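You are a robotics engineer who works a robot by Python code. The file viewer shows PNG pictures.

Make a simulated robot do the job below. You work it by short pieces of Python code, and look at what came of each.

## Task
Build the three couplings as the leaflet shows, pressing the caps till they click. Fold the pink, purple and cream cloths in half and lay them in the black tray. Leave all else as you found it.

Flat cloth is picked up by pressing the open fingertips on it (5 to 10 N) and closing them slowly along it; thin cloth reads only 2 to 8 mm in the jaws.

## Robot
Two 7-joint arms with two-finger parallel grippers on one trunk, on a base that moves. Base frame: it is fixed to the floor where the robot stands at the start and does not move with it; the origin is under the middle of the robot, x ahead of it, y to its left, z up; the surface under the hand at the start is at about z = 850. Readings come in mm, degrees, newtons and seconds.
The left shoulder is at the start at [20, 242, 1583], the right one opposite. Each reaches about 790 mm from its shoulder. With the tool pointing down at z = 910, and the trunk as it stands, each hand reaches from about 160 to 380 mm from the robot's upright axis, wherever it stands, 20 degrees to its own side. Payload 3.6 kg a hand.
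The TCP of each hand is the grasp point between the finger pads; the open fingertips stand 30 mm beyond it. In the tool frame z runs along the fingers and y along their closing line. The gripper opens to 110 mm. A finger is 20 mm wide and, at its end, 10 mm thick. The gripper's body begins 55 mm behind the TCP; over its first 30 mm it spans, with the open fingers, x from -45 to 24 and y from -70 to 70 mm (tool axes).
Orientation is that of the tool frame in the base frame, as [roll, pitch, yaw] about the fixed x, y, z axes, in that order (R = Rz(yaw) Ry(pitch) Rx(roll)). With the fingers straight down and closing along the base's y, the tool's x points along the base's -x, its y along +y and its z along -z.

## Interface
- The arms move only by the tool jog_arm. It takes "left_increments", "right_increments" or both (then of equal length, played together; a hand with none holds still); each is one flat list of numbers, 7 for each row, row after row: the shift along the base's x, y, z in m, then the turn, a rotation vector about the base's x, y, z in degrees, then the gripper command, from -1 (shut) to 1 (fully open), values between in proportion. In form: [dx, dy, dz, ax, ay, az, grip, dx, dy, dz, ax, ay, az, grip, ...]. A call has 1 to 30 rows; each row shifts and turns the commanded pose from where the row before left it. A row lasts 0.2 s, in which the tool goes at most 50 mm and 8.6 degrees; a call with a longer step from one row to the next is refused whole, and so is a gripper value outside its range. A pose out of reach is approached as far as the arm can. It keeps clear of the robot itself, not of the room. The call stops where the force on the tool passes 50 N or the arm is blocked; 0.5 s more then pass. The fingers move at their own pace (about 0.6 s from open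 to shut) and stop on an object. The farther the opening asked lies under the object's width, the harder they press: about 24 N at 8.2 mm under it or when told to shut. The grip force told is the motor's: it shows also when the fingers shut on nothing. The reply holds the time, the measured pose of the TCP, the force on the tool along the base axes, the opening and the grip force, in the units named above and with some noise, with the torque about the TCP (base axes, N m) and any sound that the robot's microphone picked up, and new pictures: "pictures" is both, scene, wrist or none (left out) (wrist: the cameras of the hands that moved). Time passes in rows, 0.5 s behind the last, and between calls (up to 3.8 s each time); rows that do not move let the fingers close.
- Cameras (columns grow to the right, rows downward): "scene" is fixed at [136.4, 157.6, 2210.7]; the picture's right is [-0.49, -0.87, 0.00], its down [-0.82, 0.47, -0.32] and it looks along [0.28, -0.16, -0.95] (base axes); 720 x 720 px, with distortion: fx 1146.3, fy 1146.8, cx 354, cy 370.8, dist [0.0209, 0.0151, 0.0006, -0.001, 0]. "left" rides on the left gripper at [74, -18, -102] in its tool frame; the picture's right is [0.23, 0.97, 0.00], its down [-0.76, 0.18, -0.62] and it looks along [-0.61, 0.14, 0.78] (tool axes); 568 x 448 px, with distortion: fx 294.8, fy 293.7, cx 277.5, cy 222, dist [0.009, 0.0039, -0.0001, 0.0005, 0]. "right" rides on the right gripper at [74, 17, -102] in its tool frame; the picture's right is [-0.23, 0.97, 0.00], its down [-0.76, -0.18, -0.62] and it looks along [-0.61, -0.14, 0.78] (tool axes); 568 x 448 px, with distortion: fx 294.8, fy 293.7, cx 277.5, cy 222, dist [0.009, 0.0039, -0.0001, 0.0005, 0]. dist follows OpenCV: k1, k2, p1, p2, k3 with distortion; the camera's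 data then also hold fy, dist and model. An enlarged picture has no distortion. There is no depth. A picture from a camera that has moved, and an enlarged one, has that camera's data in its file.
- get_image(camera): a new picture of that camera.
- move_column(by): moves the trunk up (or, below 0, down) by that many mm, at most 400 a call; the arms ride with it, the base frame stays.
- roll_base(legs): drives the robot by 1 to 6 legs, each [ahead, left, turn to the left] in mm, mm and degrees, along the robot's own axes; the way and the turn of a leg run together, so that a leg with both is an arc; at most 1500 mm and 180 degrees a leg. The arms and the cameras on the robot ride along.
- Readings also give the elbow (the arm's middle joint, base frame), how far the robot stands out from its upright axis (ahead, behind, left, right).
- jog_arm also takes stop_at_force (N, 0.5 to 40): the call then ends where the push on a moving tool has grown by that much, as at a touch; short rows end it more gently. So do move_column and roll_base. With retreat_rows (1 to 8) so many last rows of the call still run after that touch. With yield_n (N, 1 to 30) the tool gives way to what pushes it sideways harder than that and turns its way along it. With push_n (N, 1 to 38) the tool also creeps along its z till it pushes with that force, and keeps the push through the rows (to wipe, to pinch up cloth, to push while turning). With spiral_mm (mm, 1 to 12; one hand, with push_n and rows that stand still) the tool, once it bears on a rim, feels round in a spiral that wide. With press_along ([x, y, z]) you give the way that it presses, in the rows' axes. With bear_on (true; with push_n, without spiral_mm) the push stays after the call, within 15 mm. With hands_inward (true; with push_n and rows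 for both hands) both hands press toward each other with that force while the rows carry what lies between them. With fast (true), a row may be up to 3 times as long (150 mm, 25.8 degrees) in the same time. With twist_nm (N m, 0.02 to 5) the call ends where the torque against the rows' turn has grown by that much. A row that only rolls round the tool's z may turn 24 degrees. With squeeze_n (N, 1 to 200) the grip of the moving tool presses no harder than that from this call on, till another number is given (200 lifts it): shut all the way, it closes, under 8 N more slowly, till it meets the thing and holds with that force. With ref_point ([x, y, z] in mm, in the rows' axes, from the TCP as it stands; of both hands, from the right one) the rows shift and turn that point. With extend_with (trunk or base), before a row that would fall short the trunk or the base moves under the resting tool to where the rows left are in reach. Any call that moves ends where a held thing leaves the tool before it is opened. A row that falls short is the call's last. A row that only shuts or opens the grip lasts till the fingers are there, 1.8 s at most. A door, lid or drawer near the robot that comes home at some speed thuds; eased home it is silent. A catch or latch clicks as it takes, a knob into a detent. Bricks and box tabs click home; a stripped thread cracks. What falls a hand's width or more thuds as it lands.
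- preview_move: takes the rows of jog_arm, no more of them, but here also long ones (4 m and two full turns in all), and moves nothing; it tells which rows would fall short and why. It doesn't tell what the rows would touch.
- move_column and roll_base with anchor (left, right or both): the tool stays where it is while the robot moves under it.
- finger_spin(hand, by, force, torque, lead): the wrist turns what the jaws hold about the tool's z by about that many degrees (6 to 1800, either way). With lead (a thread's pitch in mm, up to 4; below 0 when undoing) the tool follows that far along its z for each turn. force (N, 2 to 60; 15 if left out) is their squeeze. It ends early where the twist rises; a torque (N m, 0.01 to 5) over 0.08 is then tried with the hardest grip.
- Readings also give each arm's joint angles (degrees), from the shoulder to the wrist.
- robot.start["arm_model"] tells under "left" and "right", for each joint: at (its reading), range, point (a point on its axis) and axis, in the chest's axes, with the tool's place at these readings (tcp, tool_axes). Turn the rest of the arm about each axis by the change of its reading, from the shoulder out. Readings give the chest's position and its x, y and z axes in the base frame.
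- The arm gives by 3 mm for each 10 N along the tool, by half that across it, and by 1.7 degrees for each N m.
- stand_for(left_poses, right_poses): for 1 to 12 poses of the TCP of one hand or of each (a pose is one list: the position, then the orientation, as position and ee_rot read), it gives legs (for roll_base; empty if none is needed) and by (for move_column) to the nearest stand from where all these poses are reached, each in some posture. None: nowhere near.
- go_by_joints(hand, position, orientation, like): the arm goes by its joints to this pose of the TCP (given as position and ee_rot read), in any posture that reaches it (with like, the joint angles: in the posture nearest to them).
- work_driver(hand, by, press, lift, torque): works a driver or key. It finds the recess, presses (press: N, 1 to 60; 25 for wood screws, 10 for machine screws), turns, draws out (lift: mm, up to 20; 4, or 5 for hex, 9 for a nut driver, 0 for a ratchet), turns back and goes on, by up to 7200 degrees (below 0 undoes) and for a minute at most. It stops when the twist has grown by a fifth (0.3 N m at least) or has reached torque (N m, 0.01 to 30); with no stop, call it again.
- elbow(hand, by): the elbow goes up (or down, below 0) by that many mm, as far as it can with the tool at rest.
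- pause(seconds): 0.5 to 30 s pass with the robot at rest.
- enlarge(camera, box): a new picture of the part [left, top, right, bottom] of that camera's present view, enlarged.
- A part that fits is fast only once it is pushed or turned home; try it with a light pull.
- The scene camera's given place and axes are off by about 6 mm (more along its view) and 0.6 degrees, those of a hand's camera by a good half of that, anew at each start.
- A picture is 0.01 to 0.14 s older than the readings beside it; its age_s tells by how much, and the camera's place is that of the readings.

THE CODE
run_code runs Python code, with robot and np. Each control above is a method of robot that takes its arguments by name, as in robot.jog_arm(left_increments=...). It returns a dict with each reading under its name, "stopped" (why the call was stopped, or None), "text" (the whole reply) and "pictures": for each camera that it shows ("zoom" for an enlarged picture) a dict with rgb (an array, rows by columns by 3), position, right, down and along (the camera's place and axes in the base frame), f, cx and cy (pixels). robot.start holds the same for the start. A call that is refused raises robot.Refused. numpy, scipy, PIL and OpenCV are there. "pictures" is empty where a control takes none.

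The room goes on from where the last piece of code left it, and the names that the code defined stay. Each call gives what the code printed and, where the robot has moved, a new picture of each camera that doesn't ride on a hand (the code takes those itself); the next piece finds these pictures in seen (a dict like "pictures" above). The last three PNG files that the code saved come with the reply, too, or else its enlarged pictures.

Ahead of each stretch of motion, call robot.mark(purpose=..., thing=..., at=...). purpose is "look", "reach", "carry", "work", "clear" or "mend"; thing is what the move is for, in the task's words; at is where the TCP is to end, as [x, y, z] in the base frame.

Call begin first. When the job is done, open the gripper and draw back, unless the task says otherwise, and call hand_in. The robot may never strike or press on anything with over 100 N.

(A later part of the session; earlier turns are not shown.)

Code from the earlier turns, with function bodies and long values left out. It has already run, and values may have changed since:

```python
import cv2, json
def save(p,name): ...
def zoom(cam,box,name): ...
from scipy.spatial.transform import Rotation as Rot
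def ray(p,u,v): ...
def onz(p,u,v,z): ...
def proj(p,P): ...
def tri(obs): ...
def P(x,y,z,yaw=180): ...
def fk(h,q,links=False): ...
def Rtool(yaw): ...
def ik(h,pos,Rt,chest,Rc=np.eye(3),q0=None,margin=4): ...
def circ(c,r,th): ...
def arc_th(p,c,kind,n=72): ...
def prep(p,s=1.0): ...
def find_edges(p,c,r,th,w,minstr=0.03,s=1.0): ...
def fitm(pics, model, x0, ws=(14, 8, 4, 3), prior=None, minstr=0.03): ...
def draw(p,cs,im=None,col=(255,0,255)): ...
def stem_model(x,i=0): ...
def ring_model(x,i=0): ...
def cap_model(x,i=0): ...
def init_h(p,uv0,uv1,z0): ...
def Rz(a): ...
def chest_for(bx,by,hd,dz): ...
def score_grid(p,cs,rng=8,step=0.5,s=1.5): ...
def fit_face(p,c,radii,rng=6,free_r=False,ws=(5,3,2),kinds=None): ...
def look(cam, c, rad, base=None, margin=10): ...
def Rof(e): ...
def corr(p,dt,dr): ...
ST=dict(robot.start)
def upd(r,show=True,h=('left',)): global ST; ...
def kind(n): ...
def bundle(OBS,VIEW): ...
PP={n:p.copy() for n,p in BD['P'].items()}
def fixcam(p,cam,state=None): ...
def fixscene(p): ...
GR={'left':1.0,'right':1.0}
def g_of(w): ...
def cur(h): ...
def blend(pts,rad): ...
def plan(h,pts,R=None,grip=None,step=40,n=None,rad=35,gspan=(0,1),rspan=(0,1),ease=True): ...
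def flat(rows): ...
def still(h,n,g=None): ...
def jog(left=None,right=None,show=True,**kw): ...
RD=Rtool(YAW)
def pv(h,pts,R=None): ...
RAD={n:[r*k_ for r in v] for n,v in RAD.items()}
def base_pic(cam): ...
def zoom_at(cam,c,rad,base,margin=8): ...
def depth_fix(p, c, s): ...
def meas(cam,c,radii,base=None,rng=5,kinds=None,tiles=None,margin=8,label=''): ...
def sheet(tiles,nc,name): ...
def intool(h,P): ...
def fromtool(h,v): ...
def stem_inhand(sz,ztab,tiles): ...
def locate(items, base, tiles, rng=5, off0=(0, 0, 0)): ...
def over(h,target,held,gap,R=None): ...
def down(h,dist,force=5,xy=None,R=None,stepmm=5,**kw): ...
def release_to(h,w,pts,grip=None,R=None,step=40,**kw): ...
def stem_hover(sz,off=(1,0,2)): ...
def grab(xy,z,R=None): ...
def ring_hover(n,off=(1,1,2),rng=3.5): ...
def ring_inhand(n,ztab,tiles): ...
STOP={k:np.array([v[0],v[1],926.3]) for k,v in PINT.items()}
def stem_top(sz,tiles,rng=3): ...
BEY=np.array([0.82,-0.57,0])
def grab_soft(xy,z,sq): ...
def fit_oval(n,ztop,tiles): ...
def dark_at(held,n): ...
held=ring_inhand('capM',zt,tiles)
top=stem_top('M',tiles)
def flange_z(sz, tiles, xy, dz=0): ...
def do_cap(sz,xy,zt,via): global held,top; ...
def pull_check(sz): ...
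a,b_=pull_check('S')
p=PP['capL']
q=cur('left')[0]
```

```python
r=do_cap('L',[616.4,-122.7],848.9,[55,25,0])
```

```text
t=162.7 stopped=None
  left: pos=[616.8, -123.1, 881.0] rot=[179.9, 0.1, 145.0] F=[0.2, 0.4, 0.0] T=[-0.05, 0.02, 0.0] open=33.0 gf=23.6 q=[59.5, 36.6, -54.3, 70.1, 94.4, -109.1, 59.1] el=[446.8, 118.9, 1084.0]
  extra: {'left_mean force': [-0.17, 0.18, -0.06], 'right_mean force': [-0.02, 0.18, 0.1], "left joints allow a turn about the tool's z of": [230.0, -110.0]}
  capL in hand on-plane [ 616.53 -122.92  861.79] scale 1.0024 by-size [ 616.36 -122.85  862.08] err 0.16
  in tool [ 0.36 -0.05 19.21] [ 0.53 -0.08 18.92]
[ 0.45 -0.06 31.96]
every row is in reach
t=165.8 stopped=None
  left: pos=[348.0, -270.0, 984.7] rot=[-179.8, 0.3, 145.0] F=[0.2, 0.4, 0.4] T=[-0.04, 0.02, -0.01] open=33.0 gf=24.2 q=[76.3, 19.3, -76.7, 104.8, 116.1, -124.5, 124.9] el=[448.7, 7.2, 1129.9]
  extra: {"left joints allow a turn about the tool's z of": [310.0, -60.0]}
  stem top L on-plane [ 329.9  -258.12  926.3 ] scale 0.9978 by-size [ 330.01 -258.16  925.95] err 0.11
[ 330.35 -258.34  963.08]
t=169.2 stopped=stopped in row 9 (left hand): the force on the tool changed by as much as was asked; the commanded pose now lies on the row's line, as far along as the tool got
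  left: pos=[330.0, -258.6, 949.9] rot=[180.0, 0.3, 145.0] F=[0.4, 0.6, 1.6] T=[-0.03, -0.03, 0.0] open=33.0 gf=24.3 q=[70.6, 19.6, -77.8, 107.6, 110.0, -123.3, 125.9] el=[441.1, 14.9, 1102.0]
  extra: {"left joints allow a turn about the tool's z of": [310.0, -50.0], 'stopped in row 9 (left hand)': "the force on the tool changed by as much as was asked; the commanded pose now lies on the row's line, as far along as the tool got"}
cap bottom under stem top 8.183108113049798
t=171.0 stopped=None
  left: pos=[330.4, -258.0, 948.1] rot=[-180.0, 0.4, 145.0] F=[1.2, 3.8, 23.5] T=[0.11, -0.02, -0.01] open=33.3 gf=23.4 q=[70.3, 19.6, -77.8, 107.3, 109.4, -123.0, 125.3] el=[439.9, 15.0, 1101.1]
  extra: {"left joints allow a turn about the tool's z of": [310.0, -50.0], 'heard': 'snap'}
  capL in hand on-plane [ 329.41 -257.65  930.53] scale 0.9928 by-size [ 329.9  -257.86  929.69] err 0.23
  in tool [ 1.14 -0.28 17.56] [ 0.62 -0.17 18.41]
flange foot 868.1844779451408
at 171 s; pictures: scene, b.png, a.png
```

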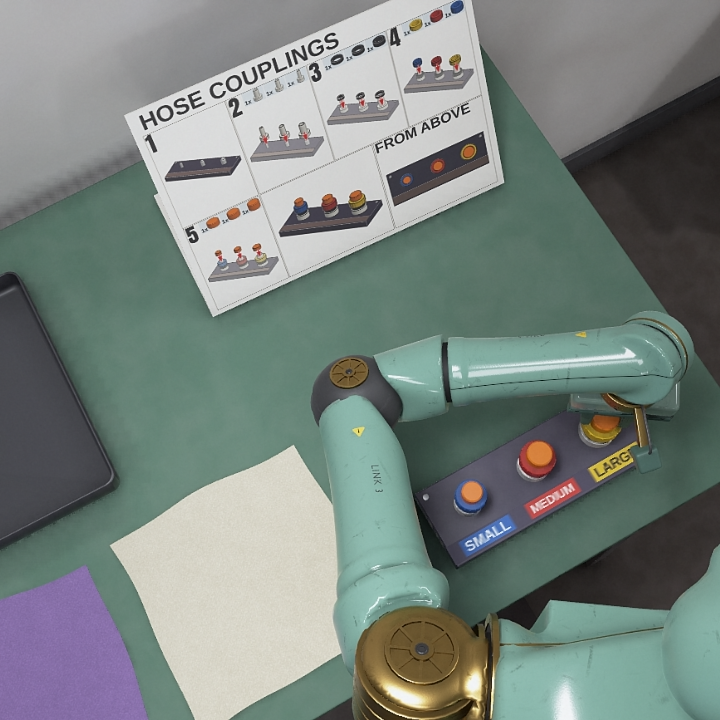

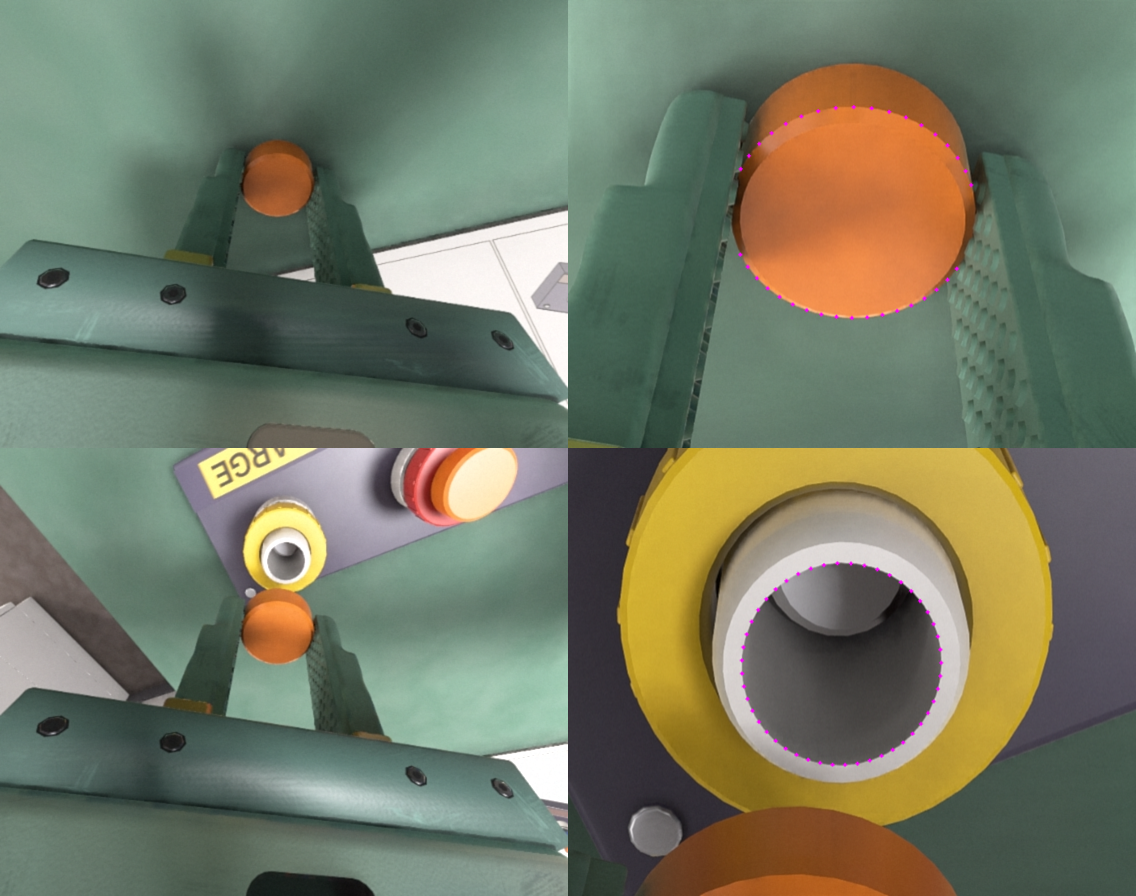

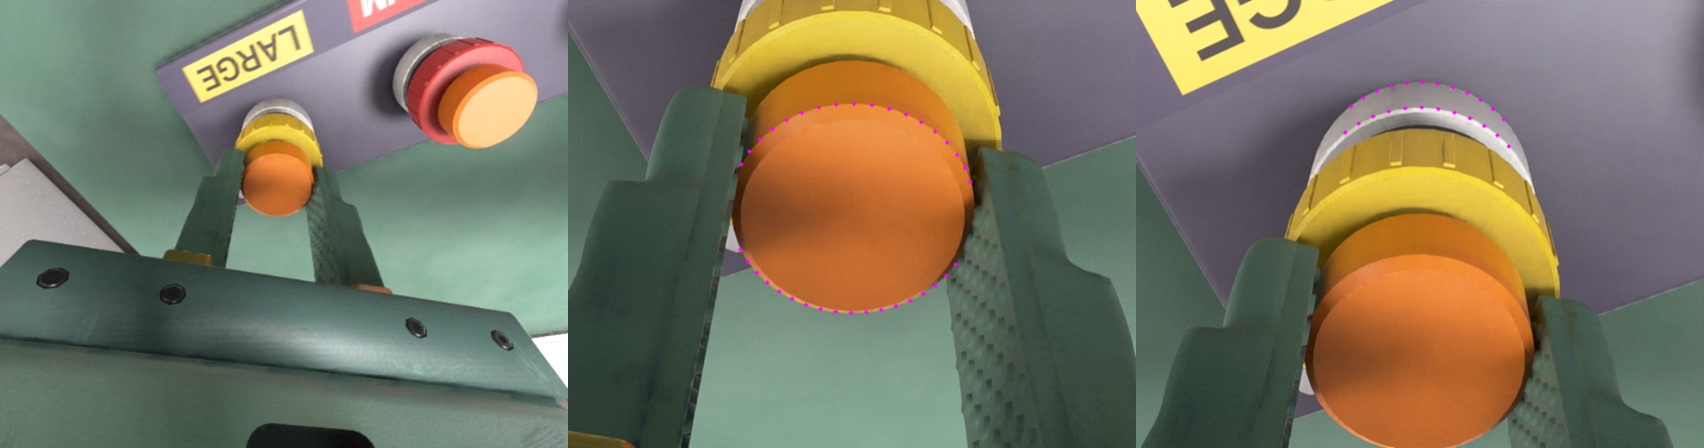

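```python
tiles=[]; z0=flange_z('L',tiles,top[:2],0); p0=ST['left_position'][2]
jog(left=[[0,0,0.0038,0,0,0,-1]]*3+still('left',1),show=False)
z1=flange_z('L',tiles,top[:2],2); a=ST['left_position'][2]-p0; print('hand rose',a,'stem rose',z1-z0,ST['left_contact_force']); sheet(tiles,2,'c.png')
assert z1-z0>a-1.0 and a>1
robot.mark(purpose='clear',thing='large cap',at=[375,-81,1070])
jog(left=[[0,0,-(a+0.2)/1000,0,0,0,-1]]+still('left',1)+still('left',1,g_of(60)))
def rob(x,y,z):
    bx,by,hd=ST['robot x, y, heading']; return np.array([bx,by,0])+Rz(hd)@np.array([x,y,z],float)
q=cur('left')[0]
for zz in (1060,1085):
    rl=plan('left',[[q[0],q[1],1000],rob(380,200,zz)],RD,1.0,n=10,gspan=(0.3,1))
    rr=plan('right',[rob(380,-200,zz)],RD,n=10)
    print(zz,robot.preview_move(left_increments=flat(rl),right_increments=flat(rr))['text'])
```

```text
hand rose 1.1999999999999318 stem rose 1.4735221229483386 [0.5, -0.2, -0.6]
t=172.8 stopped=None
  left: pos=[330.2, -258.8, 948.8] rot=[179.9, 0.2, 145.0] F=[0.3, 0.2, 0.2] T=[-0.04, 0.04, 0.0] open=59.8 gf=0.0 q=[70.8, 19.6, -78.2, 107.4, 109.9, -122.9, 125.7] el=[441.1, 15.1, 1103.0]
  extra: {'left_mean force': [0.27, 0.2, -0.11], 'right_mean force': [0.09, 0.09, -0.02], "left joints allow a turn about the tool's z of": [310.0, -50.0]}
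1060 every row is in reach
1085 every row is in reach
at 173 s; pictures: scene, c.png
```

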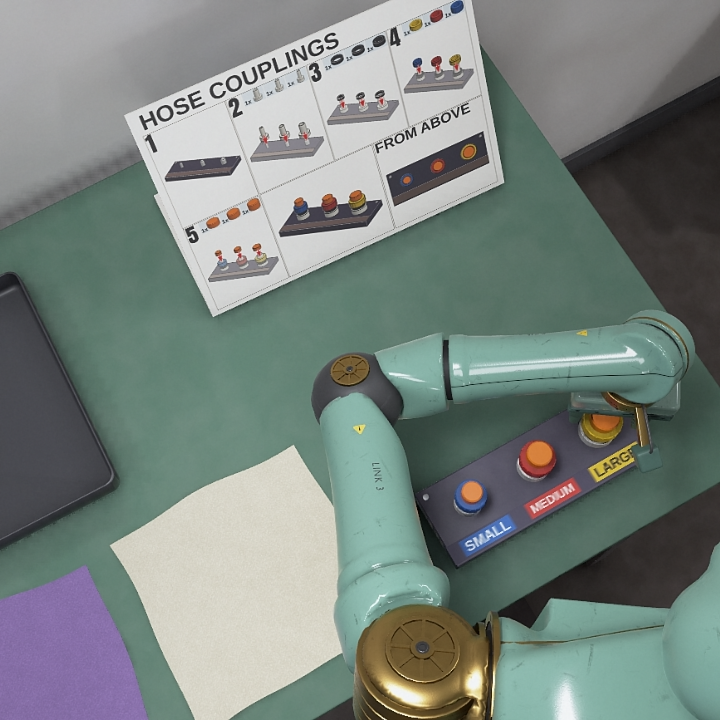

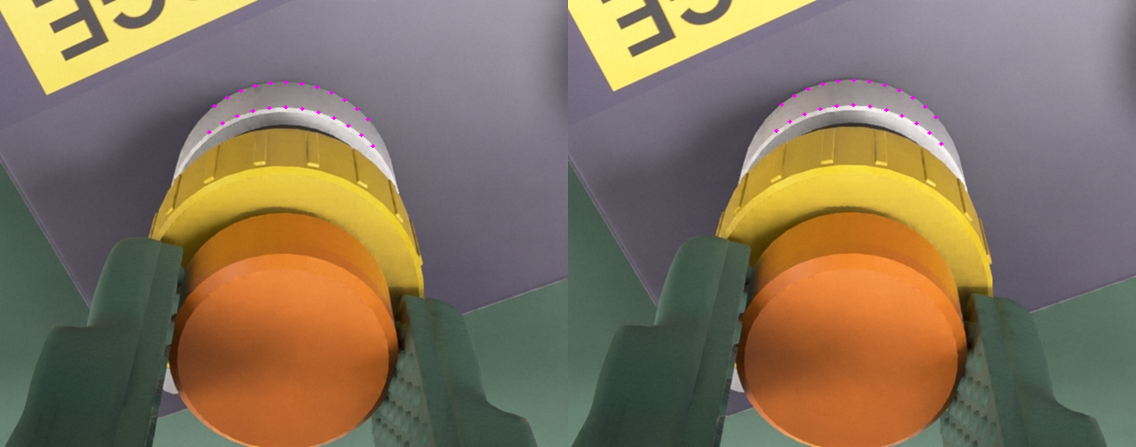

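```python
rl=plan('left',[[q[0],q[1],1000],rob(380,200,1080)],RD,None,n=9)
rr=plan('right',[rob(380,-200,1080)],RD,g_of(60),n=9)
jog(left=rl,right=rr)
b=base_pic('left'); p=zoom_at('left',[330,-168,905],105,b,0); sheet([b['rgb'],p['rgb']],2,'c.png')
robot.mark(purpose='reach',thing='pink cloth',at=[370,600,1080])
r=upd(robot.roll_base(legs=[[-38,148,34.6],[0,300,0]]),h=('left','right')); print(r['robot x, y, heading'],r['stands out'],r.get('heard'))
LA=base_pic('left'); RA=base_pic('right'); sheet([LA['rgb'],RA['rgb']],2,'a.png')
```

```text
t=175.1 stopped=None
  left: pos=[407.3, -103.5, 1080.5] rot=[-179.8, 0.1, 144.9] F=[0.0, 0.1, 0.0] T=[-0.01, 0.0, 0.0] open=59.8 gf=0.0 q=[86.8, 53.0, -70.4, 128.2, 138.6, -128.1, 120.0] el=[473.1, 181.0, 1204.1]
  right: pos=[180.5, -433.1, 1079.9] rot=[179.9, -0.1, 144.9] F=[0.0, 0.0, 0.1] T=[-0.02, 0.01, 0.0] open=59.8 gf=0.1 q=[99.0, 50.2, -84.1, 127.1, -123.5, 117.4, -141.7] el=[-50.1, -597.1, 1242.1]
  extra: {"left joints allow a turn about the tool's z of": [320.0, -90.0], "right joints allow a turn about the tool's z of": [340.0, -30.0]}
t=179.1 stopped=None
  left: pos=[362.7, 598.6, 1080.7] rot=[-179.8, 0.0, 179.9] F=[-0.3, -0.3, -0.3] T=[0.04, -0.04, 0.0] open=59.8 gf=0.1 q=[86.7, 51.6, -71.1, 127.3, 138.0, -128.3, 120.5] el=[260.0, 862.9, 1201.9]
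  right: pos=[365.8, 198.1, 1080.4] rot=[179.9, 0.0, 179.9] F=[-0.2, 0.2, 0.0] T=[-0.04, -0.03, -0.01] open=59.8 gf=0.1 q=[98.2, 51.2, -84.4, 126.7, -123.8, 116.5, -142.8] el=[268.1, -73.2, 1239.0]
[-9.1, 392.4, 0.4] [430.0, 280.0, 540.0, 530.0] None
at 179 s; pictures: scene, c.png, a.png
```

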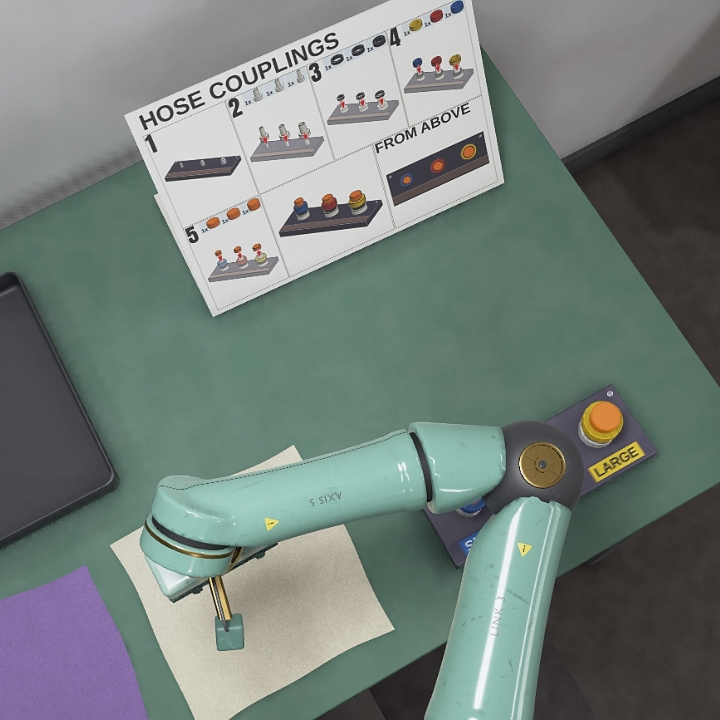

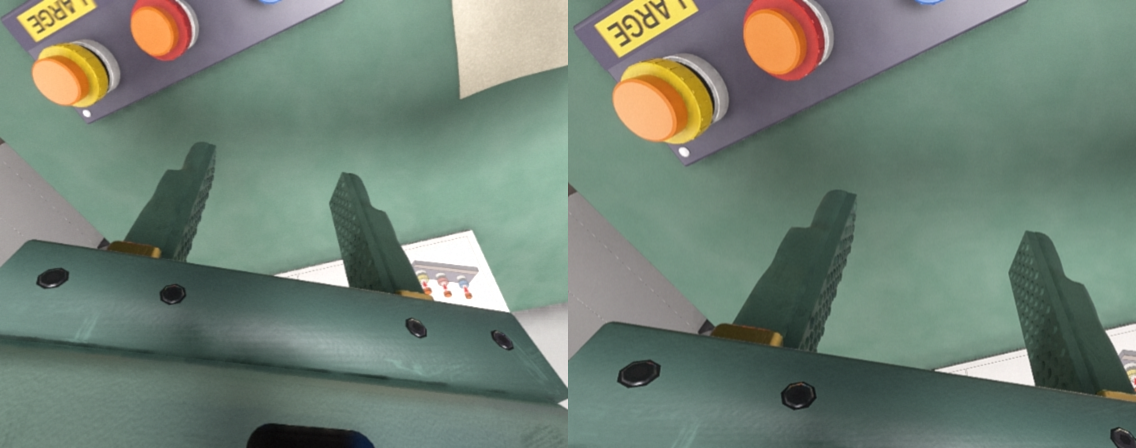

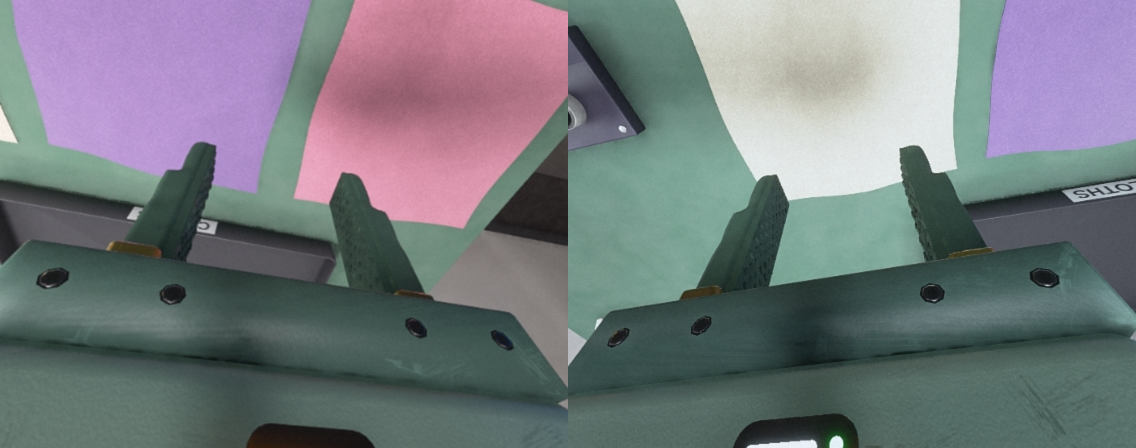

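```python
ZC=851.
print('pink',[onz(LA,*uv,ZC)[:2] for uv in [(295,199),(463,228),(568,96),(354,0),(568,12),(519,0)]])
print('purple',[onz(LA,*uv,ZC)[:2] for uv in [(47,143),(257,192),(311,0),(14,0)]], onz(RA,418,157,ZC))
print('cream',[onz(RA,*uv,ZC)[:2] for uv in [(388,168),(108,0),(392,0)]],onz(LA,18,142,ZC))
print('table end',[onz(LA,*uv,849)[:2] for uv in [(568,133),(484,231),(436,286)]])
print('floor',[onz(LA,*uv,0)[:2] for uv in [(567,140),(567,243),(490,230),(567,200)]])
zz1=fixcam(robot.enlarge(camera='left',box=[100,170,360,330])['pictures']['zoom'],'left')
zz2=fixcam(robot.enlarge(camera='left',box=[400,100,568,340])['pictures']['zoom'],'left')
zz3=fixcam(robot.enlarge(camera='right',box=[380,150,568,300])['pictures']['zoom'],'right')
sheet([zz1['rgb'],zz2['rgb'],zz3['rgb']],2,'a.png'); print(zz1['rgb'].shape,zz2['rgb'].shape)
print('tray',[(uv,onz(LA,*uv,849)[:2],onz(LA,*uv,880)[:2]) for uv in [(333,243),(335,258),(325,281),(0,181),(0,197)]])
SC=fixscene(seen['scene'])
print('cream scene',[onz(SC,*uv,849)[:2] for uv in [(294,445.5),(110,546),(395,629)]])
zoom('scene',[0,420,140,560],'b.png')
```

```text
pink [array([502.57, 654.02]), array([496.58, 901.78]), array([312.64, 897.56]), array([285.08, 649.64]), array([253.05, 838.48]), array([254.48, 790.4 ])]
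purple [array([492.28, 349.22]), array([503.19, 602.25]), array([293.42, 612.54]), array([353.8 , 356.29])] [488.7  349.82 851.  ]
cream [array([495.68, 314.26]), array([267.71,  70.18]), array([324.29, 316.72])] [498.77 316.71 851.  ]
table end [array([346.39, 932.38]), array([496.01, 936.33]), array([623.81, 937.27])]
floor [array([ 516.96, 1846.3 ]), array([ 999.29, 2311.7 ]), array([1011.53, 1865.12]), array([ 767.27, 2088.59])]
(447, 568, 3) (447, 568, 3)
tray [((333, 243), array([568.9 , 731.58]), array([542.78, 717.76])), ((335, 258), array([598.94, 745.58]), array([570.01, 730.44])), ((325, 281), array([655.79, 748.03]), array([621.54, 732.66])), ((0, 181), array([563.88, 275.89]), array([538.23, 304.73])), ((0, 197), array([591.46, 267.15]), array([563.23, 296.8 ]))]
cream scene [array([497.02,  68.99]), array([497.84, 320.09]), array([244.09,  72.1 ])]
at 179 s; pictures: a.png, b.png
```

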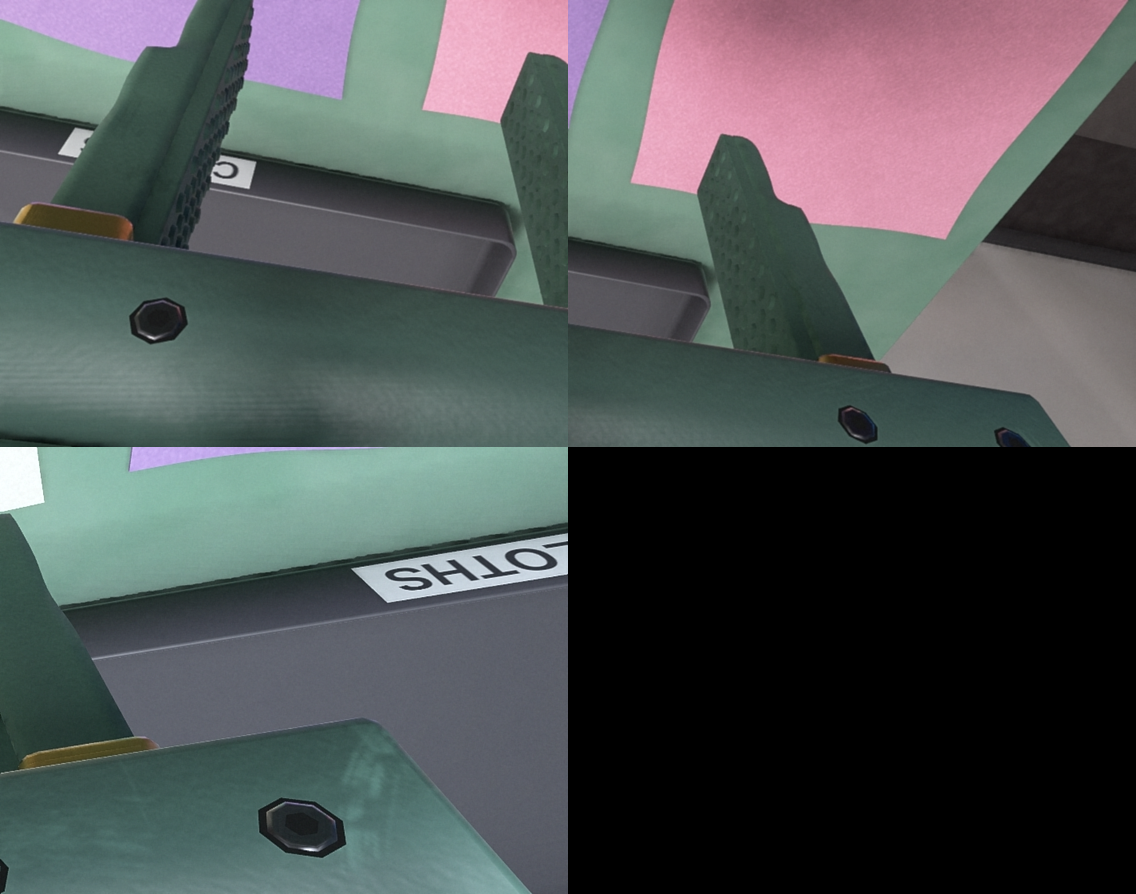

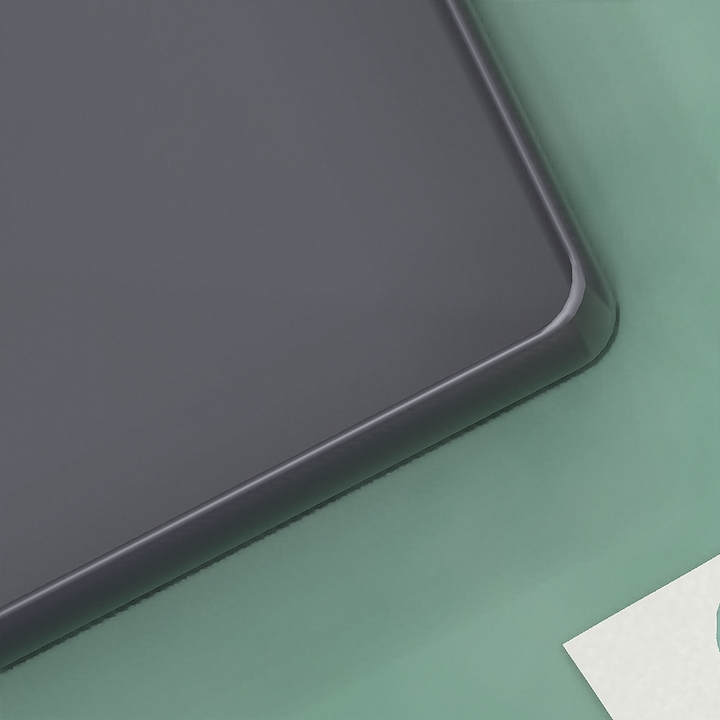

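```python
def Ry(a): return Rot.from_euler('y',a,degrees=True).as_matrix()
def Rx(a): return Rot.from_euler('x',a,degrees=True).as_matrix()
def pv2(seq,stand):
    # seq: list of ((pL,RL),(pR,RR)) in the room, as they would be from stand=(bx,by,heading); previewed from the present stand
    bx,by,hd=ST['robot x, y, heading']; A=Rz(hd-stand[2]); rows={'left':[],'right':[]}
    for i,h in enumerate(('left','right')):
        p0,R0_=cur(h)
        for s in seq:
            p=np.array([bx,by,0])+A@(np.array(s[i][0],float)-[stand[0],stand[1],0]); R=A@s[i][1]
            rows[h].append([*((p-p0)/1000),*Rot.from_matrix(R@R0_.T).as_rotvec(degrees=True),GR[h]]); p0,R0_=p,R
    return robot.preview_move(left_increments=flat(rows['left']),right_increments=flat(rows['right']))['text']
def tipose(tip,R): return (np.array(tip,float)-30*R[:,2],R)
import re
def short(t):
    if t.startswith('every'): return 'ok'
    return ' | '.join(f"{m[0][0]}{m[1]}:{m[2][:28]}:{m[3]}" for m in re.findall(r'(left|right) hand would fall short: row ([\d, ]+) \(row \d+: ([^;]*); short by ([\d.]+)',t)) or t[:200]
for th in (10,20,30):
  for tau in (15,25):
    R=Ry(-tau)@Rtool(180)
    for yh in (-80,0,80):
        seq=[(tipose([450,yh+150,1000],R),tipose([560,yh-120,1000],R)),(tipose([607,yh,985],R),tipose([795,yh,985],R)),(tipose([607,yh,865],R),tipose([795,yh,865],R))]
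        print(th,tau,yh,short(pv2(seq,(0,0,th))))
```

```text
10 15 -80 l2, 3:joint 2 at its end (1 is at :41.0 | r2, 3:joint 7 at its end (1 is at :67.0
10 15 0 l3:the arm would meet the other:44.0 | r2, 3:joint 7 at its end (1 is at :83.0
10 15 80 l3:the arm would meet the other:98.0 | r2, 3:joint 7 at its end (1 is at :109.0
10 25 -80 l2, 3:joint 2 at its end (1 is at :15.0 | r2, 3:joint 7 at its end (1 is at :24.0
10 25 0 l2:the arm would meet the other:3.0 | r2, 3:joint 7 at its end (1 is at :45.0
10 25 80 r2, 3:the arm is stretched:77.0
20 15 -80 l2, 3:joint 2 at its end (1 is at :97.0 | r2, 3:joint 7 at its end (1 is at :28.0
20 15 0 l2, 3:joint 2 at its end (1 is at :45.0 | r2, 3:joint 7 at its end (1 is at :40.0
20 15 80 l2, 3:joint 2 at its end (1 is at :6.0 | r2, 3:joint 7 at its end (1 is at :65.0
20 25 -80 l2, 3:joint 2 at its end (1 is at :74.0
20 25 0 l2, 3:joint 2 at its end (1 is at :18.0 | r3:joint 7 at its end (1 is at :119.0
20 25 80 r2, 3:the arm is stretched:34.0
30 15 -80 l2, 3:joint 2 at its end (1 is at :157.0
30 15 0 l2, 3:joint 2 at its end (1 is at :103.0 | r3:joint 7 at its end (1 is at :50.0
30 15 80 l2, 3:joint 2 at its end (1 is at :61.0 | r2, 3:joint 7 at its end (1 is at :23.0
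30 25 -80 l2, 3:joint 2 at its end (1 is at :135.0
30 25 0 l2, 3:joint 2 at its end (1 is at :77.0
30 25 80 l2, 3:joint 2 at its end (1 is at :30.0 | r3:the arm is stretched:47.0
at 179 s; pictures: scene
```

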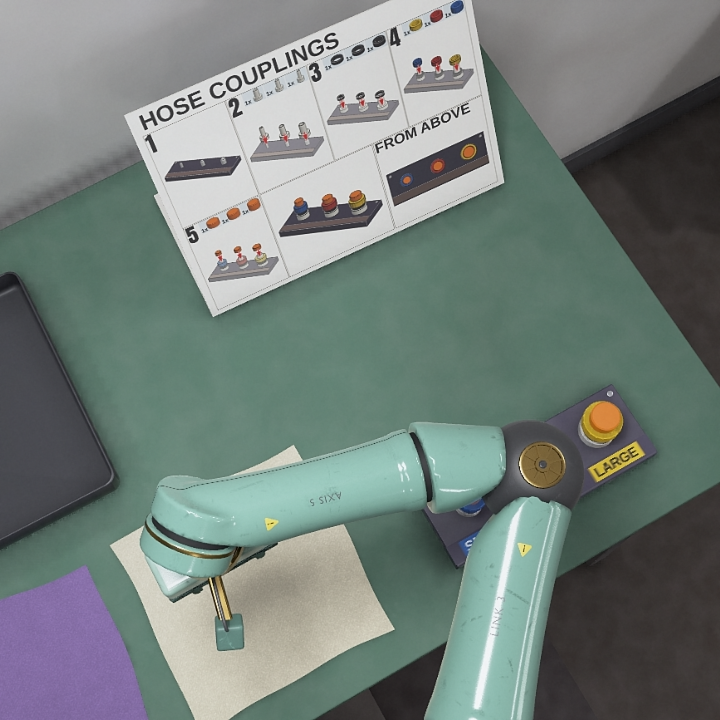

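```python
def ori(yaw,tau=0,lean=0):
    # tau: fingers point forward (+x); lean: wrist leans to the left (+y)
    return Rx(-lean)@Ry(-tau)@Rtool(yaw)
print(ori(180,15,20)[:,2])
def lead(th):
    return [(tipose([400,170,1040],ori(180+th/2)),tipose([460,-130,1040],ori(95))),(tipose([400,100,1020],ori(180)),tipose([580,-60,1020],ori(0)))]
for bx in (25,60):
 for th in (10,17,24):
  for tau,lL,lR in ((10,20,-15),(15,15,0),(20,15,-10)):
    out=[]
    for yh,z in ((-130,975),(-70,930),(0,875),(50,865),(100,865)):
        seq=lead(th)+[(tipose([607,yh,z],ori(180,tau,lL)),tipose([795,yh,z],ori(0,tau,lR)))]
        s=short(pv2(seq,(bx,0,th))); out.append(re.sub(r' \(1 is at ','',s).replace('the arm ','').replace(' at its end',''))
    print(bx,th,(tau,lL,lR),out)
```

```text
[ 0.26 -0.33 -0.91]
25 10 (10, 20, -15) ['l3:joint 2:27.0 | r3:is stretched:45.0', 'r3:is stretched:59.0', 'r3:is stretched:91.0', 'r3:is stretched:113.0', 'r3:is stretched:136.0']
25 10 (15, 15, 0) ['l3:joint 2:26.0 | r3:is stretched:32.0', 'r3:is stretched:53.0', 'r3:is stretched:91.0', 'r3:is stretched:116.0', 'r3:is stretched:140.0']
25 10 (20, 15, -10) ['l3:joint 2:10.0', 'r3:is stretched:20.0', 'r3:is stretched:61.0', 'r3:is stretched:87.0', 'r3:is stretched:114.0']
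25 17 (10, 20, -15) ['l3:joint 2:76.0 | r3:is stretched:8.0', 'l3:joint 2:33.0 | r3:is stretched:21.0', 'r3:is stretched:52.0', 'r3:is stretched:73.0', 'r3:is stretched:96.0']
25 17 (15, 15, 0) ['l3:joint 2:76.0', 'l3:joint 2:30.0 | r3:is stretched:11.0', 'r3:is stretched:51.0', 'r3:is stretched:77.0', 'r3:is stretched:101.0']
25 17 (20, 15, -10) ['l3:joint 2:65.0', 'l3:joint 2:14.0', 'r3:is stretched:18.0', 'r3:is stretched:44.0', 'r3:is stretched:71.0']
25 24 (10, 20, -15) ['l3:joint 2:130.0', 'l3:joint 2:86.0', 'l3:joint 2:51.0 | r3:is stretched:16.0', 'l3:joint 2:30.0 | r3:is stretched:36.0', 'l3:joint 2:15.0 | r3:is stretched:58.0']
25 24 (15, 15, 0) ['l3:joint 2:130.0', 'l3:joint 2:84.0', 'l3:joint 2:42.0 | r3:is stretched:13.0', 'l3:joint 2:16.0 | r3:is stretched:38.0', 'r3:is stretched:64.0']
25 24 (20, 15, -10) ['l3:joint 2:120.0', 'l3:joint 2:72.0', 'l3:joint 2:23.0', 'r3:is stretched:4.0', 'r3:is stretched:29.0']
60 10 (10, 20, -15) ['ok', 'r3:is stretched:14.0', 'r3:is stretched:48.0', 'r3:is stretched:70.0', 'r3:is stretched:94.0']
60 10 (15, 15, 0) ['ok', 'r3:is stretched:6.0', 'r3:is stretched:48.0', 'r3:is stretched:74.0', 'r3:is stretched:101.0']
60 10 (20, 15, -10) ['ok', 'ok', 'r3:is stretched:14.0', 'r3:is stretched:40.0', 'r3:is stretched:69.0']
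60 17 (10, 20, -15) ['l3:joint 2:44.0', 'ok', 'r3:is stretched:10.0', 'r3:is stretched:32.0', 'r3:is stretched:55.0']
60 17 (15, 15, 0) ['l3:joint 2:47.0', 'ok', 'r3:is stretched:9.0', 'r3:is stretched:36.0', 'r3:is stretched:63.0']
60 17 (20, 15, -10) ['l3:joint 2:36.0', 'ok', 'ok', 'ok', 'r3:is stretched:28.0']
60 24 (10, 20, -15) ['l3:joint 2:98.0', 'l3:joint 2:50.0', 'l3:joint 2:8.0', 'ok', 'r3:is stretched:18.0']
60 24 (15, 15, 0) ['l3:joint 2:101.0', 'l3:joint 2:50.0', 'ok', 'ok', 'r3:is stretched:26.0']
60 24 (20, 15, -10) ['l3:joint 2:92.0', 'l3:joint 2:37.0', 'ok', 'ok', 'ok']
at 179 s; pictures: scene
```

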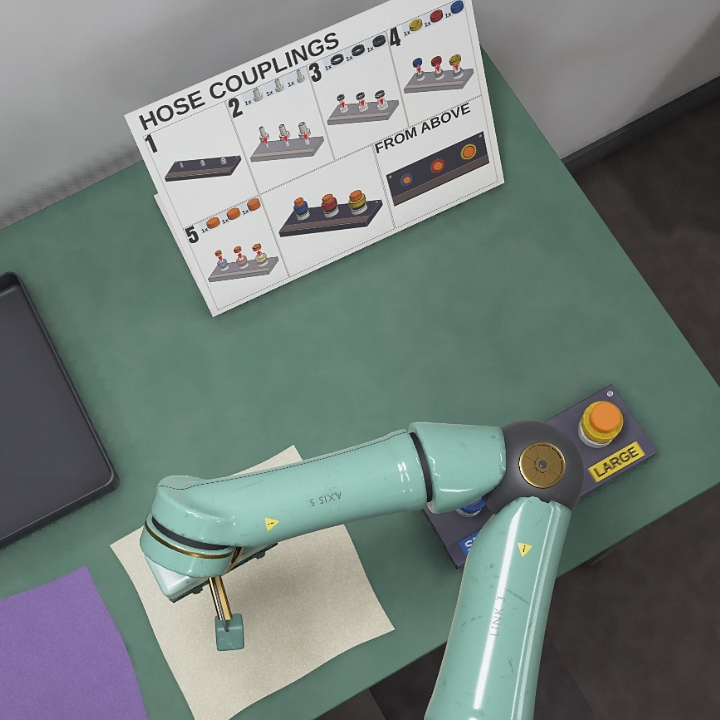

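```python
def leg_to(x,y,hd):
    bx,by,h0=ST['robot x, y, heading']; th=hd-h0; k=np.sinc(np.radians(th)/2/np.pi)
    v=Rz(-(h0+th/2))@np.array([x-bx,y-by,0])/k; return [float(v[0]),float(v[1]),float(th)]
robot.mark(purpose='reach',thing='pink cloth',at=[276,775,881])
r=upd(robot.roll_base(legs=[leg_to(-45,655,17)]),h=('left','right')); print(r['robot x, y, heading'],r.get('heard'))
def plan_turn(h,pts,yaw_by,n,grip=None,Rend=None):
    rows=plan(h,pts,None,grip,n=n); p0,R0_=cur(h)
    w=np.ones(n); w[0]=w[-1]=0.6; w/=w.sum()
    fix=np.zeros(3) if Rend is None else Rot.from_matrix(Rend@(Rz(yaw_by)@R0_).T).as_rotvec(degrees=True)
    for i in range(n): rows[i][5]=yaw_by*w[i]
    for k in range(3): rows[-1][3+k]+=fix[k]
    return rows
yr=ST['right_ee_rot'][2]%360; print(yr)
rr=plan_turn('right',[[471,775,1045]],-yr,25,Rend=Rtool(0))
rl=plan('left',[[276,775,1045]],Rtool(180),n=25)
print(robot.preview_move(left_increments=flat(rl),right_increments=flat(rr))['text'])
LB=base_pic('left'); RB=base_pic('right'); sheet([LB['rgb'],RB['rgb']],2,'a.png')
```

```text
t=181.5 stopped=None
  left: pos=[251.5, 961.7, 1080.0] rot=[-179.7, 0.0, -163.3] F=[-0.1, 0.1, -0.5] T=[0.0, -0.02, 0.0] open=59.8 gf=0.2 q=[86.7, 51.6, -71.1, 127.3, 138.0, -128.3, 120.5] el=[77.1, 1183.9, 1202.0]
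  right: pos=[369.8, 579.2, 1080.7] rot=[180.0, -0.1, -163.3] F=[-0.1, 0.2, -0.1] T=[-0.01, -0.01, -0.01] open=59.8 gf=0.1 q=[98.2, 51.2, -84.4, 126.7, -123.8, 116.5, -142.8] el=[355.1, 290.0, 1238.9]
[-44.6, 654.9, 17.1] None
196.7
every row is in reach
at 181 s; pictures: scene, a.png
```

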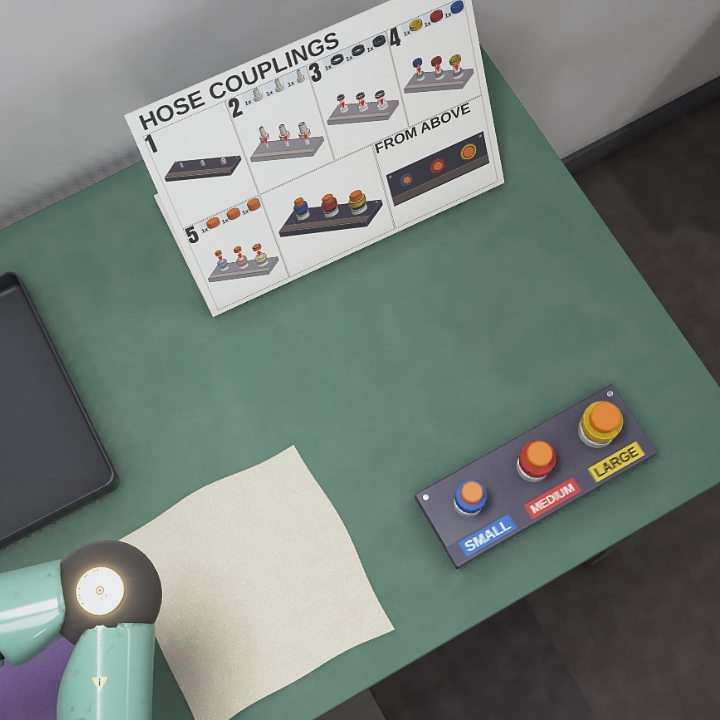

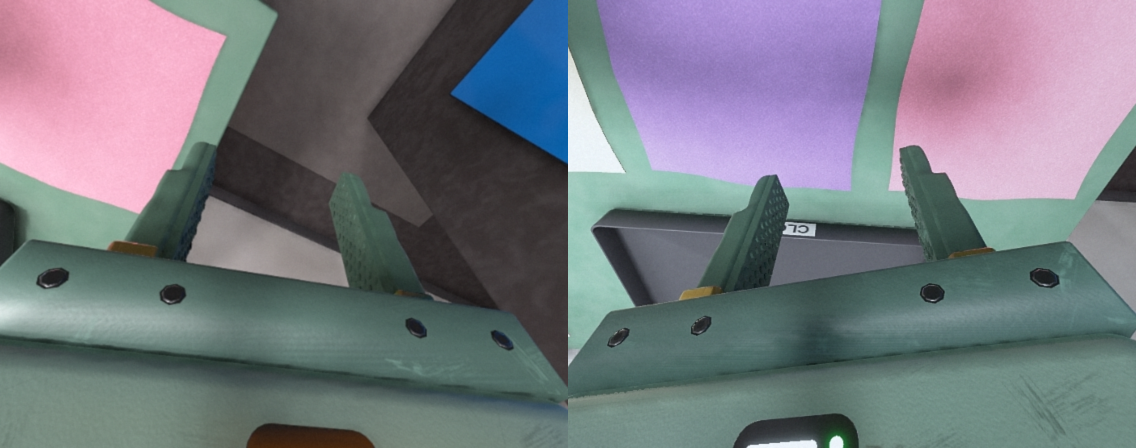

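```python
for z in (0,300,600,850): print(z,onz(LB,451,95,z),onz(LB,568,165,z))
zc=fixscene(zoom('scene',[440,370,640,570],'b.png'))
for sz,n in (('S','capS'),('M','capM'),('L','capL')):
    P_=PP['pin'+sz]; c,s,e,cs=fit_face(zc,[P_[0],P_[1],927],RAD[n],3)
    zs=np.linspace(915,940,251); uv=proj(zc,c)[0]; d=[np.linalg.norm(onz(zc,*uv,z)[:2]-P_[:2]) for z in zs]
    print(sz,'cap rim height',zs[np.argmin(d)],'off axis',round(min(d),2),e)
jog(left=rl,right=rr)
LC=base_pic('left'); RC=base_pic('right'); sheet([LC['rgb'],RC['rgb']],2,'a.png')
```

```text
0 [ 147.47 1645.89    0.  ] [ 102.12 2318.16    0.  ]
300 [ 157.27 1463.06  300.  ] [ 123.45 1964.34  300.  ]
600 [ 167.06 1280.23  600.  ] [ 144.78 1610.53  600.  ]
850 [ 175.22 1127.87  850.  ] [ 162.55 1315.68  850.  ]
S cap rim height 927.5 off axis 0.54 0.0786790796487862
M cap rim height 929.6 off axis 0.57 0.09143997358174755
L cap rim height 929.3 off axis 0.61 0.33348908512345976
t=187.3 stopped=None
  left: pos=[275.7, 774.1, 1045.2] rot=[179.9, 0.1, -179.9] F=[-0.3, 0.1, -0.3] T=[-0.01, -0.03, 0.0] open=59.8 gf=0.0 q=[85.9, 16.6, -79.7, 118.0, 129.1, -126.4, 127.7] el=[211.0, 1050.9, 1178.0]
  right: pos=[472.2, 772.5, 1045.0] rot=[179.8, 0.1, 0.0] F=[-0.1, -0.3, -0.1] T=[0.03, -0.02, 0.0] open=59.8 gf=0.1 q=[88.6, 11.5, -77.4, 74.6, -142.6, 122.4, 36.2] el=[386.9, 499.0, 1193.1]
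  extra: {"left joints allow a turn about the tool's z of": [320.0, -120.0], "right joints allow a turn about the tool's z of": [140.0, -220.0]}
at 187 s; pictures: scene, b.png, a.png
```

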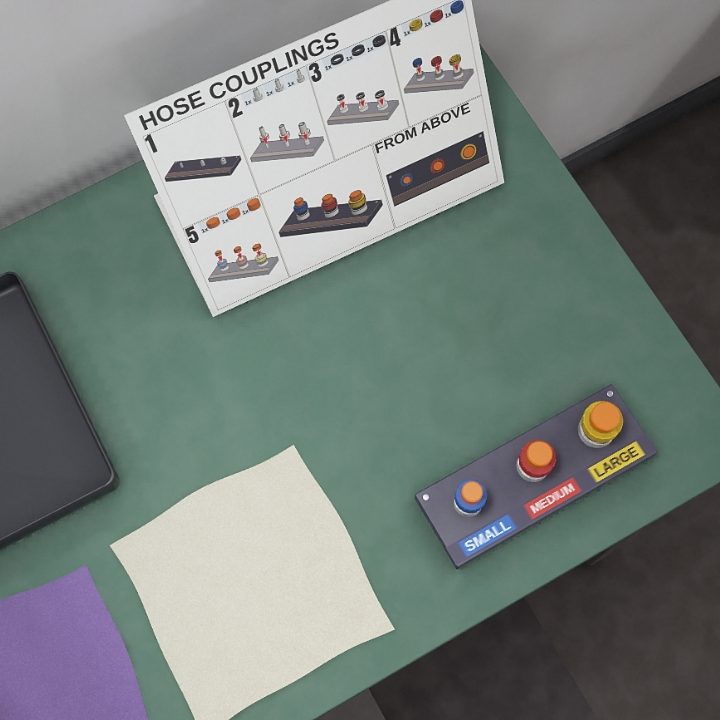

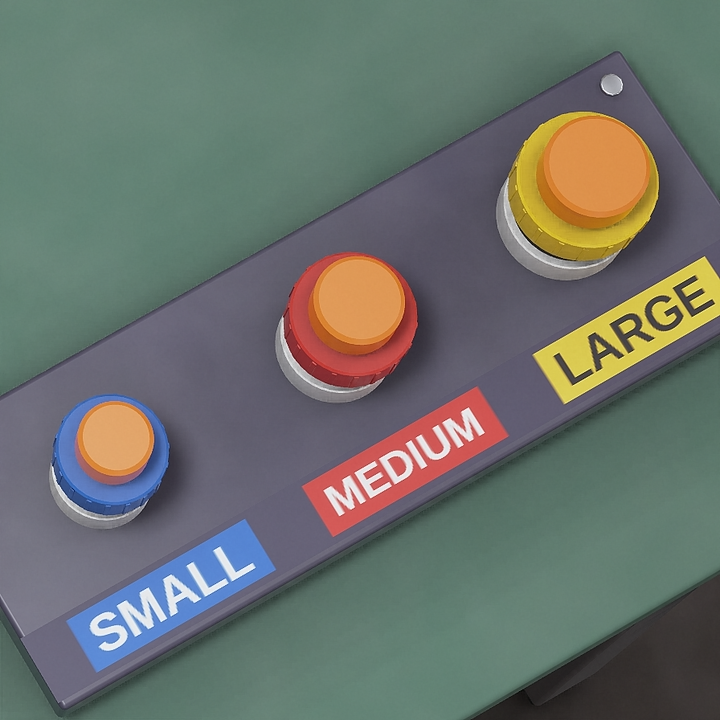

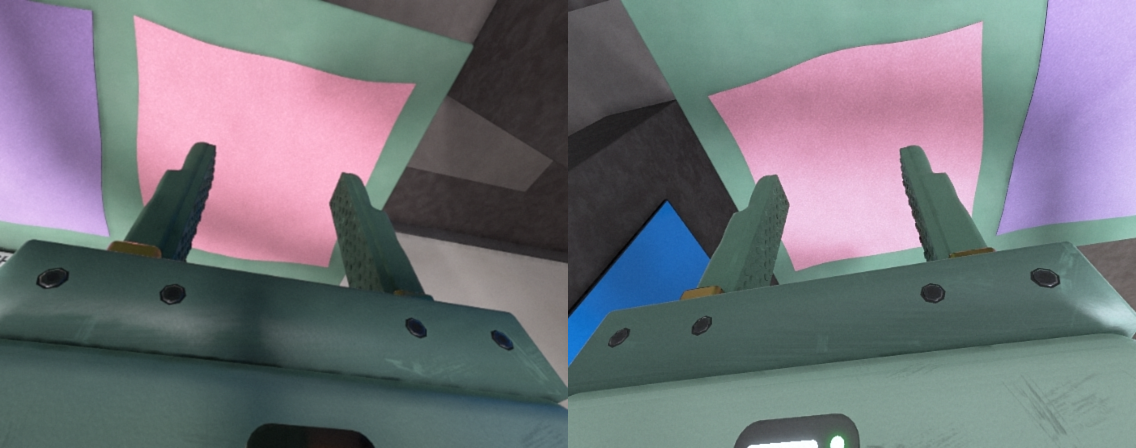

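```python
print('blue thing',tri([(LB,451,95),(RC,99,199)]))
def mask_of(rgb,col):
    a=rgb.astype(int); R,G,B=a[...,0],a[...,1],a[...,2]
    if col=='pink': m=(R-G>22)&(R-B>-2)&(R>90)&(B-G>0)
    if col=='purple': m=(B-G>22)&(B-R>8)&(R-G>5)&(B>90)
    if col=='cream': m=(R>125)&(R-G>-9)&(R-B>0)&(G-B>-2)&(R-G<25)
    m=cv2.morphologyEx(m.astype(np.uint8),cv2.MORPH_OPEN,np.ones((3,3),np.uint8))
    return m
def ortho(p,x0,x1,y0,y1,z,res=1.0):
    # view from above: up is +x, left is +y
    xs=np.arange(x1,x0,-res); ys=np.arange(y1,y0,-res); X,Y=np.meshgrid(xs,ys,indexing='ij')
    Q=np.stack([X.ravel(),Y.ravel(),np.full(X.size,z)],1); uv=proj(p,Q).astype(np.float32)
    bad=(Q-p['position'])@np.array(p['along'])<20; uv[bad]=-10
    return cv2.remap(p['rgb'],uv[:,0].reshape(X.shape)-.5,uv[:,1].reshape(X.shape)-.5,cv2.INTER_LINEAR)
def grid(im,x0,x1,y0,y1,res=1.0,step=50):
    im=im.copy()
    for x in range(int(np.ceil(x0/step))*step,int(x1),step):
        v=int((x1-x)/res); cv2.line(im,(0,v),(8,v),(255,255,0),1); cv2.putText(im,str(x),(10,v+4),0,0.35,(255,255,0),1)
    for y in range(int(np.ceil(y0/step))*step,int(y1),step):
        u=int((y1-y)/res); cv2.line(im,(u,0),(u,8),(255,255,0),1); cv2.putText(im,str(y),(u-10,20),0,0.35,(255,255,0),1)
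    return im
def outline(p,col,yc,z=851.):
    x0,x1,y0,y1=210,540,yc-165,yc+165
    im=ortho(p,x0,x1,y0,y1,z,0.5); m=mask_of(im,col)
    n,lab,stt,_=cv2.connectedComponentsWithStats(m); k=1+np.argmax(stt[1:,4]); m=lab==k
    v,u=np.nonzero(m); X=x1-v*0.5; Y=y1-u*0.5
    cs={nm:(X[i],Y[i]) for nm,i in dict(nearR=np.argmax(-X-Y),nearL=np.argmax(-X+Y),farR=np.argmax(X-Y),farL=np.argmax(X+Y)).items()}
    print('  corners',{k:tuple(map(float,v)) for k,v in cs.items()})
    print('  edges',[(x,float(Y[abs(X-x)<1].min()),float(Y[abs(X-x)<1].max())) for x in range(260,500,32) if (abs(X-x)<1).any()])
    print('  ends at middle',float(X[abs(Y-yc)<1].min()),float(X[abs(Y-yc)<1].max()))
    return grid(im,x0,x1,y0,y1,0.5)
sheet([outline(LC,'pink',775),outline(RC,'pink',775)],2,'a.png')
```

```text
blue thing (array([ 158.14, 1418.01,  367.79]), [3.5, 3.5])
  corners {'nearR': (250.0, 648.5), 'nearL': (245.5, 898.0), 'farR': (443.5, 647.0), 'farL': (498.0, 899.0)}
  edges [(260, 649.0, 897.0), (292, 649.5, 896.5), (324, 647.0, 897.0), (356, 643.5, 897.5), (388, 642.5, 866.0), (420, 643.5, 883.0), (452, 715.0, 895.5), (484, 707.5, 899.0)]
  ends at middle 252.5 509.0
  corners {'nearR': (294.5, 647.5), 'nearL': (244.0, 895.5), 'farR': (498.0, 646.5), 'farL': (495.5, 896.0)}
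  edges [(260, 712.5, 895.0), (292, 717.0, 894.0), (324, 644.5, 884.5), (356, 640.5, 865.5), (388, 639.0, 864.0), (420, 640.5, 890.5), (452, 643.5, 891.0), (484, 646.0, 895.0)]
  ends at middle 250.5 505.0
at 187 s; pictures: a.png
```

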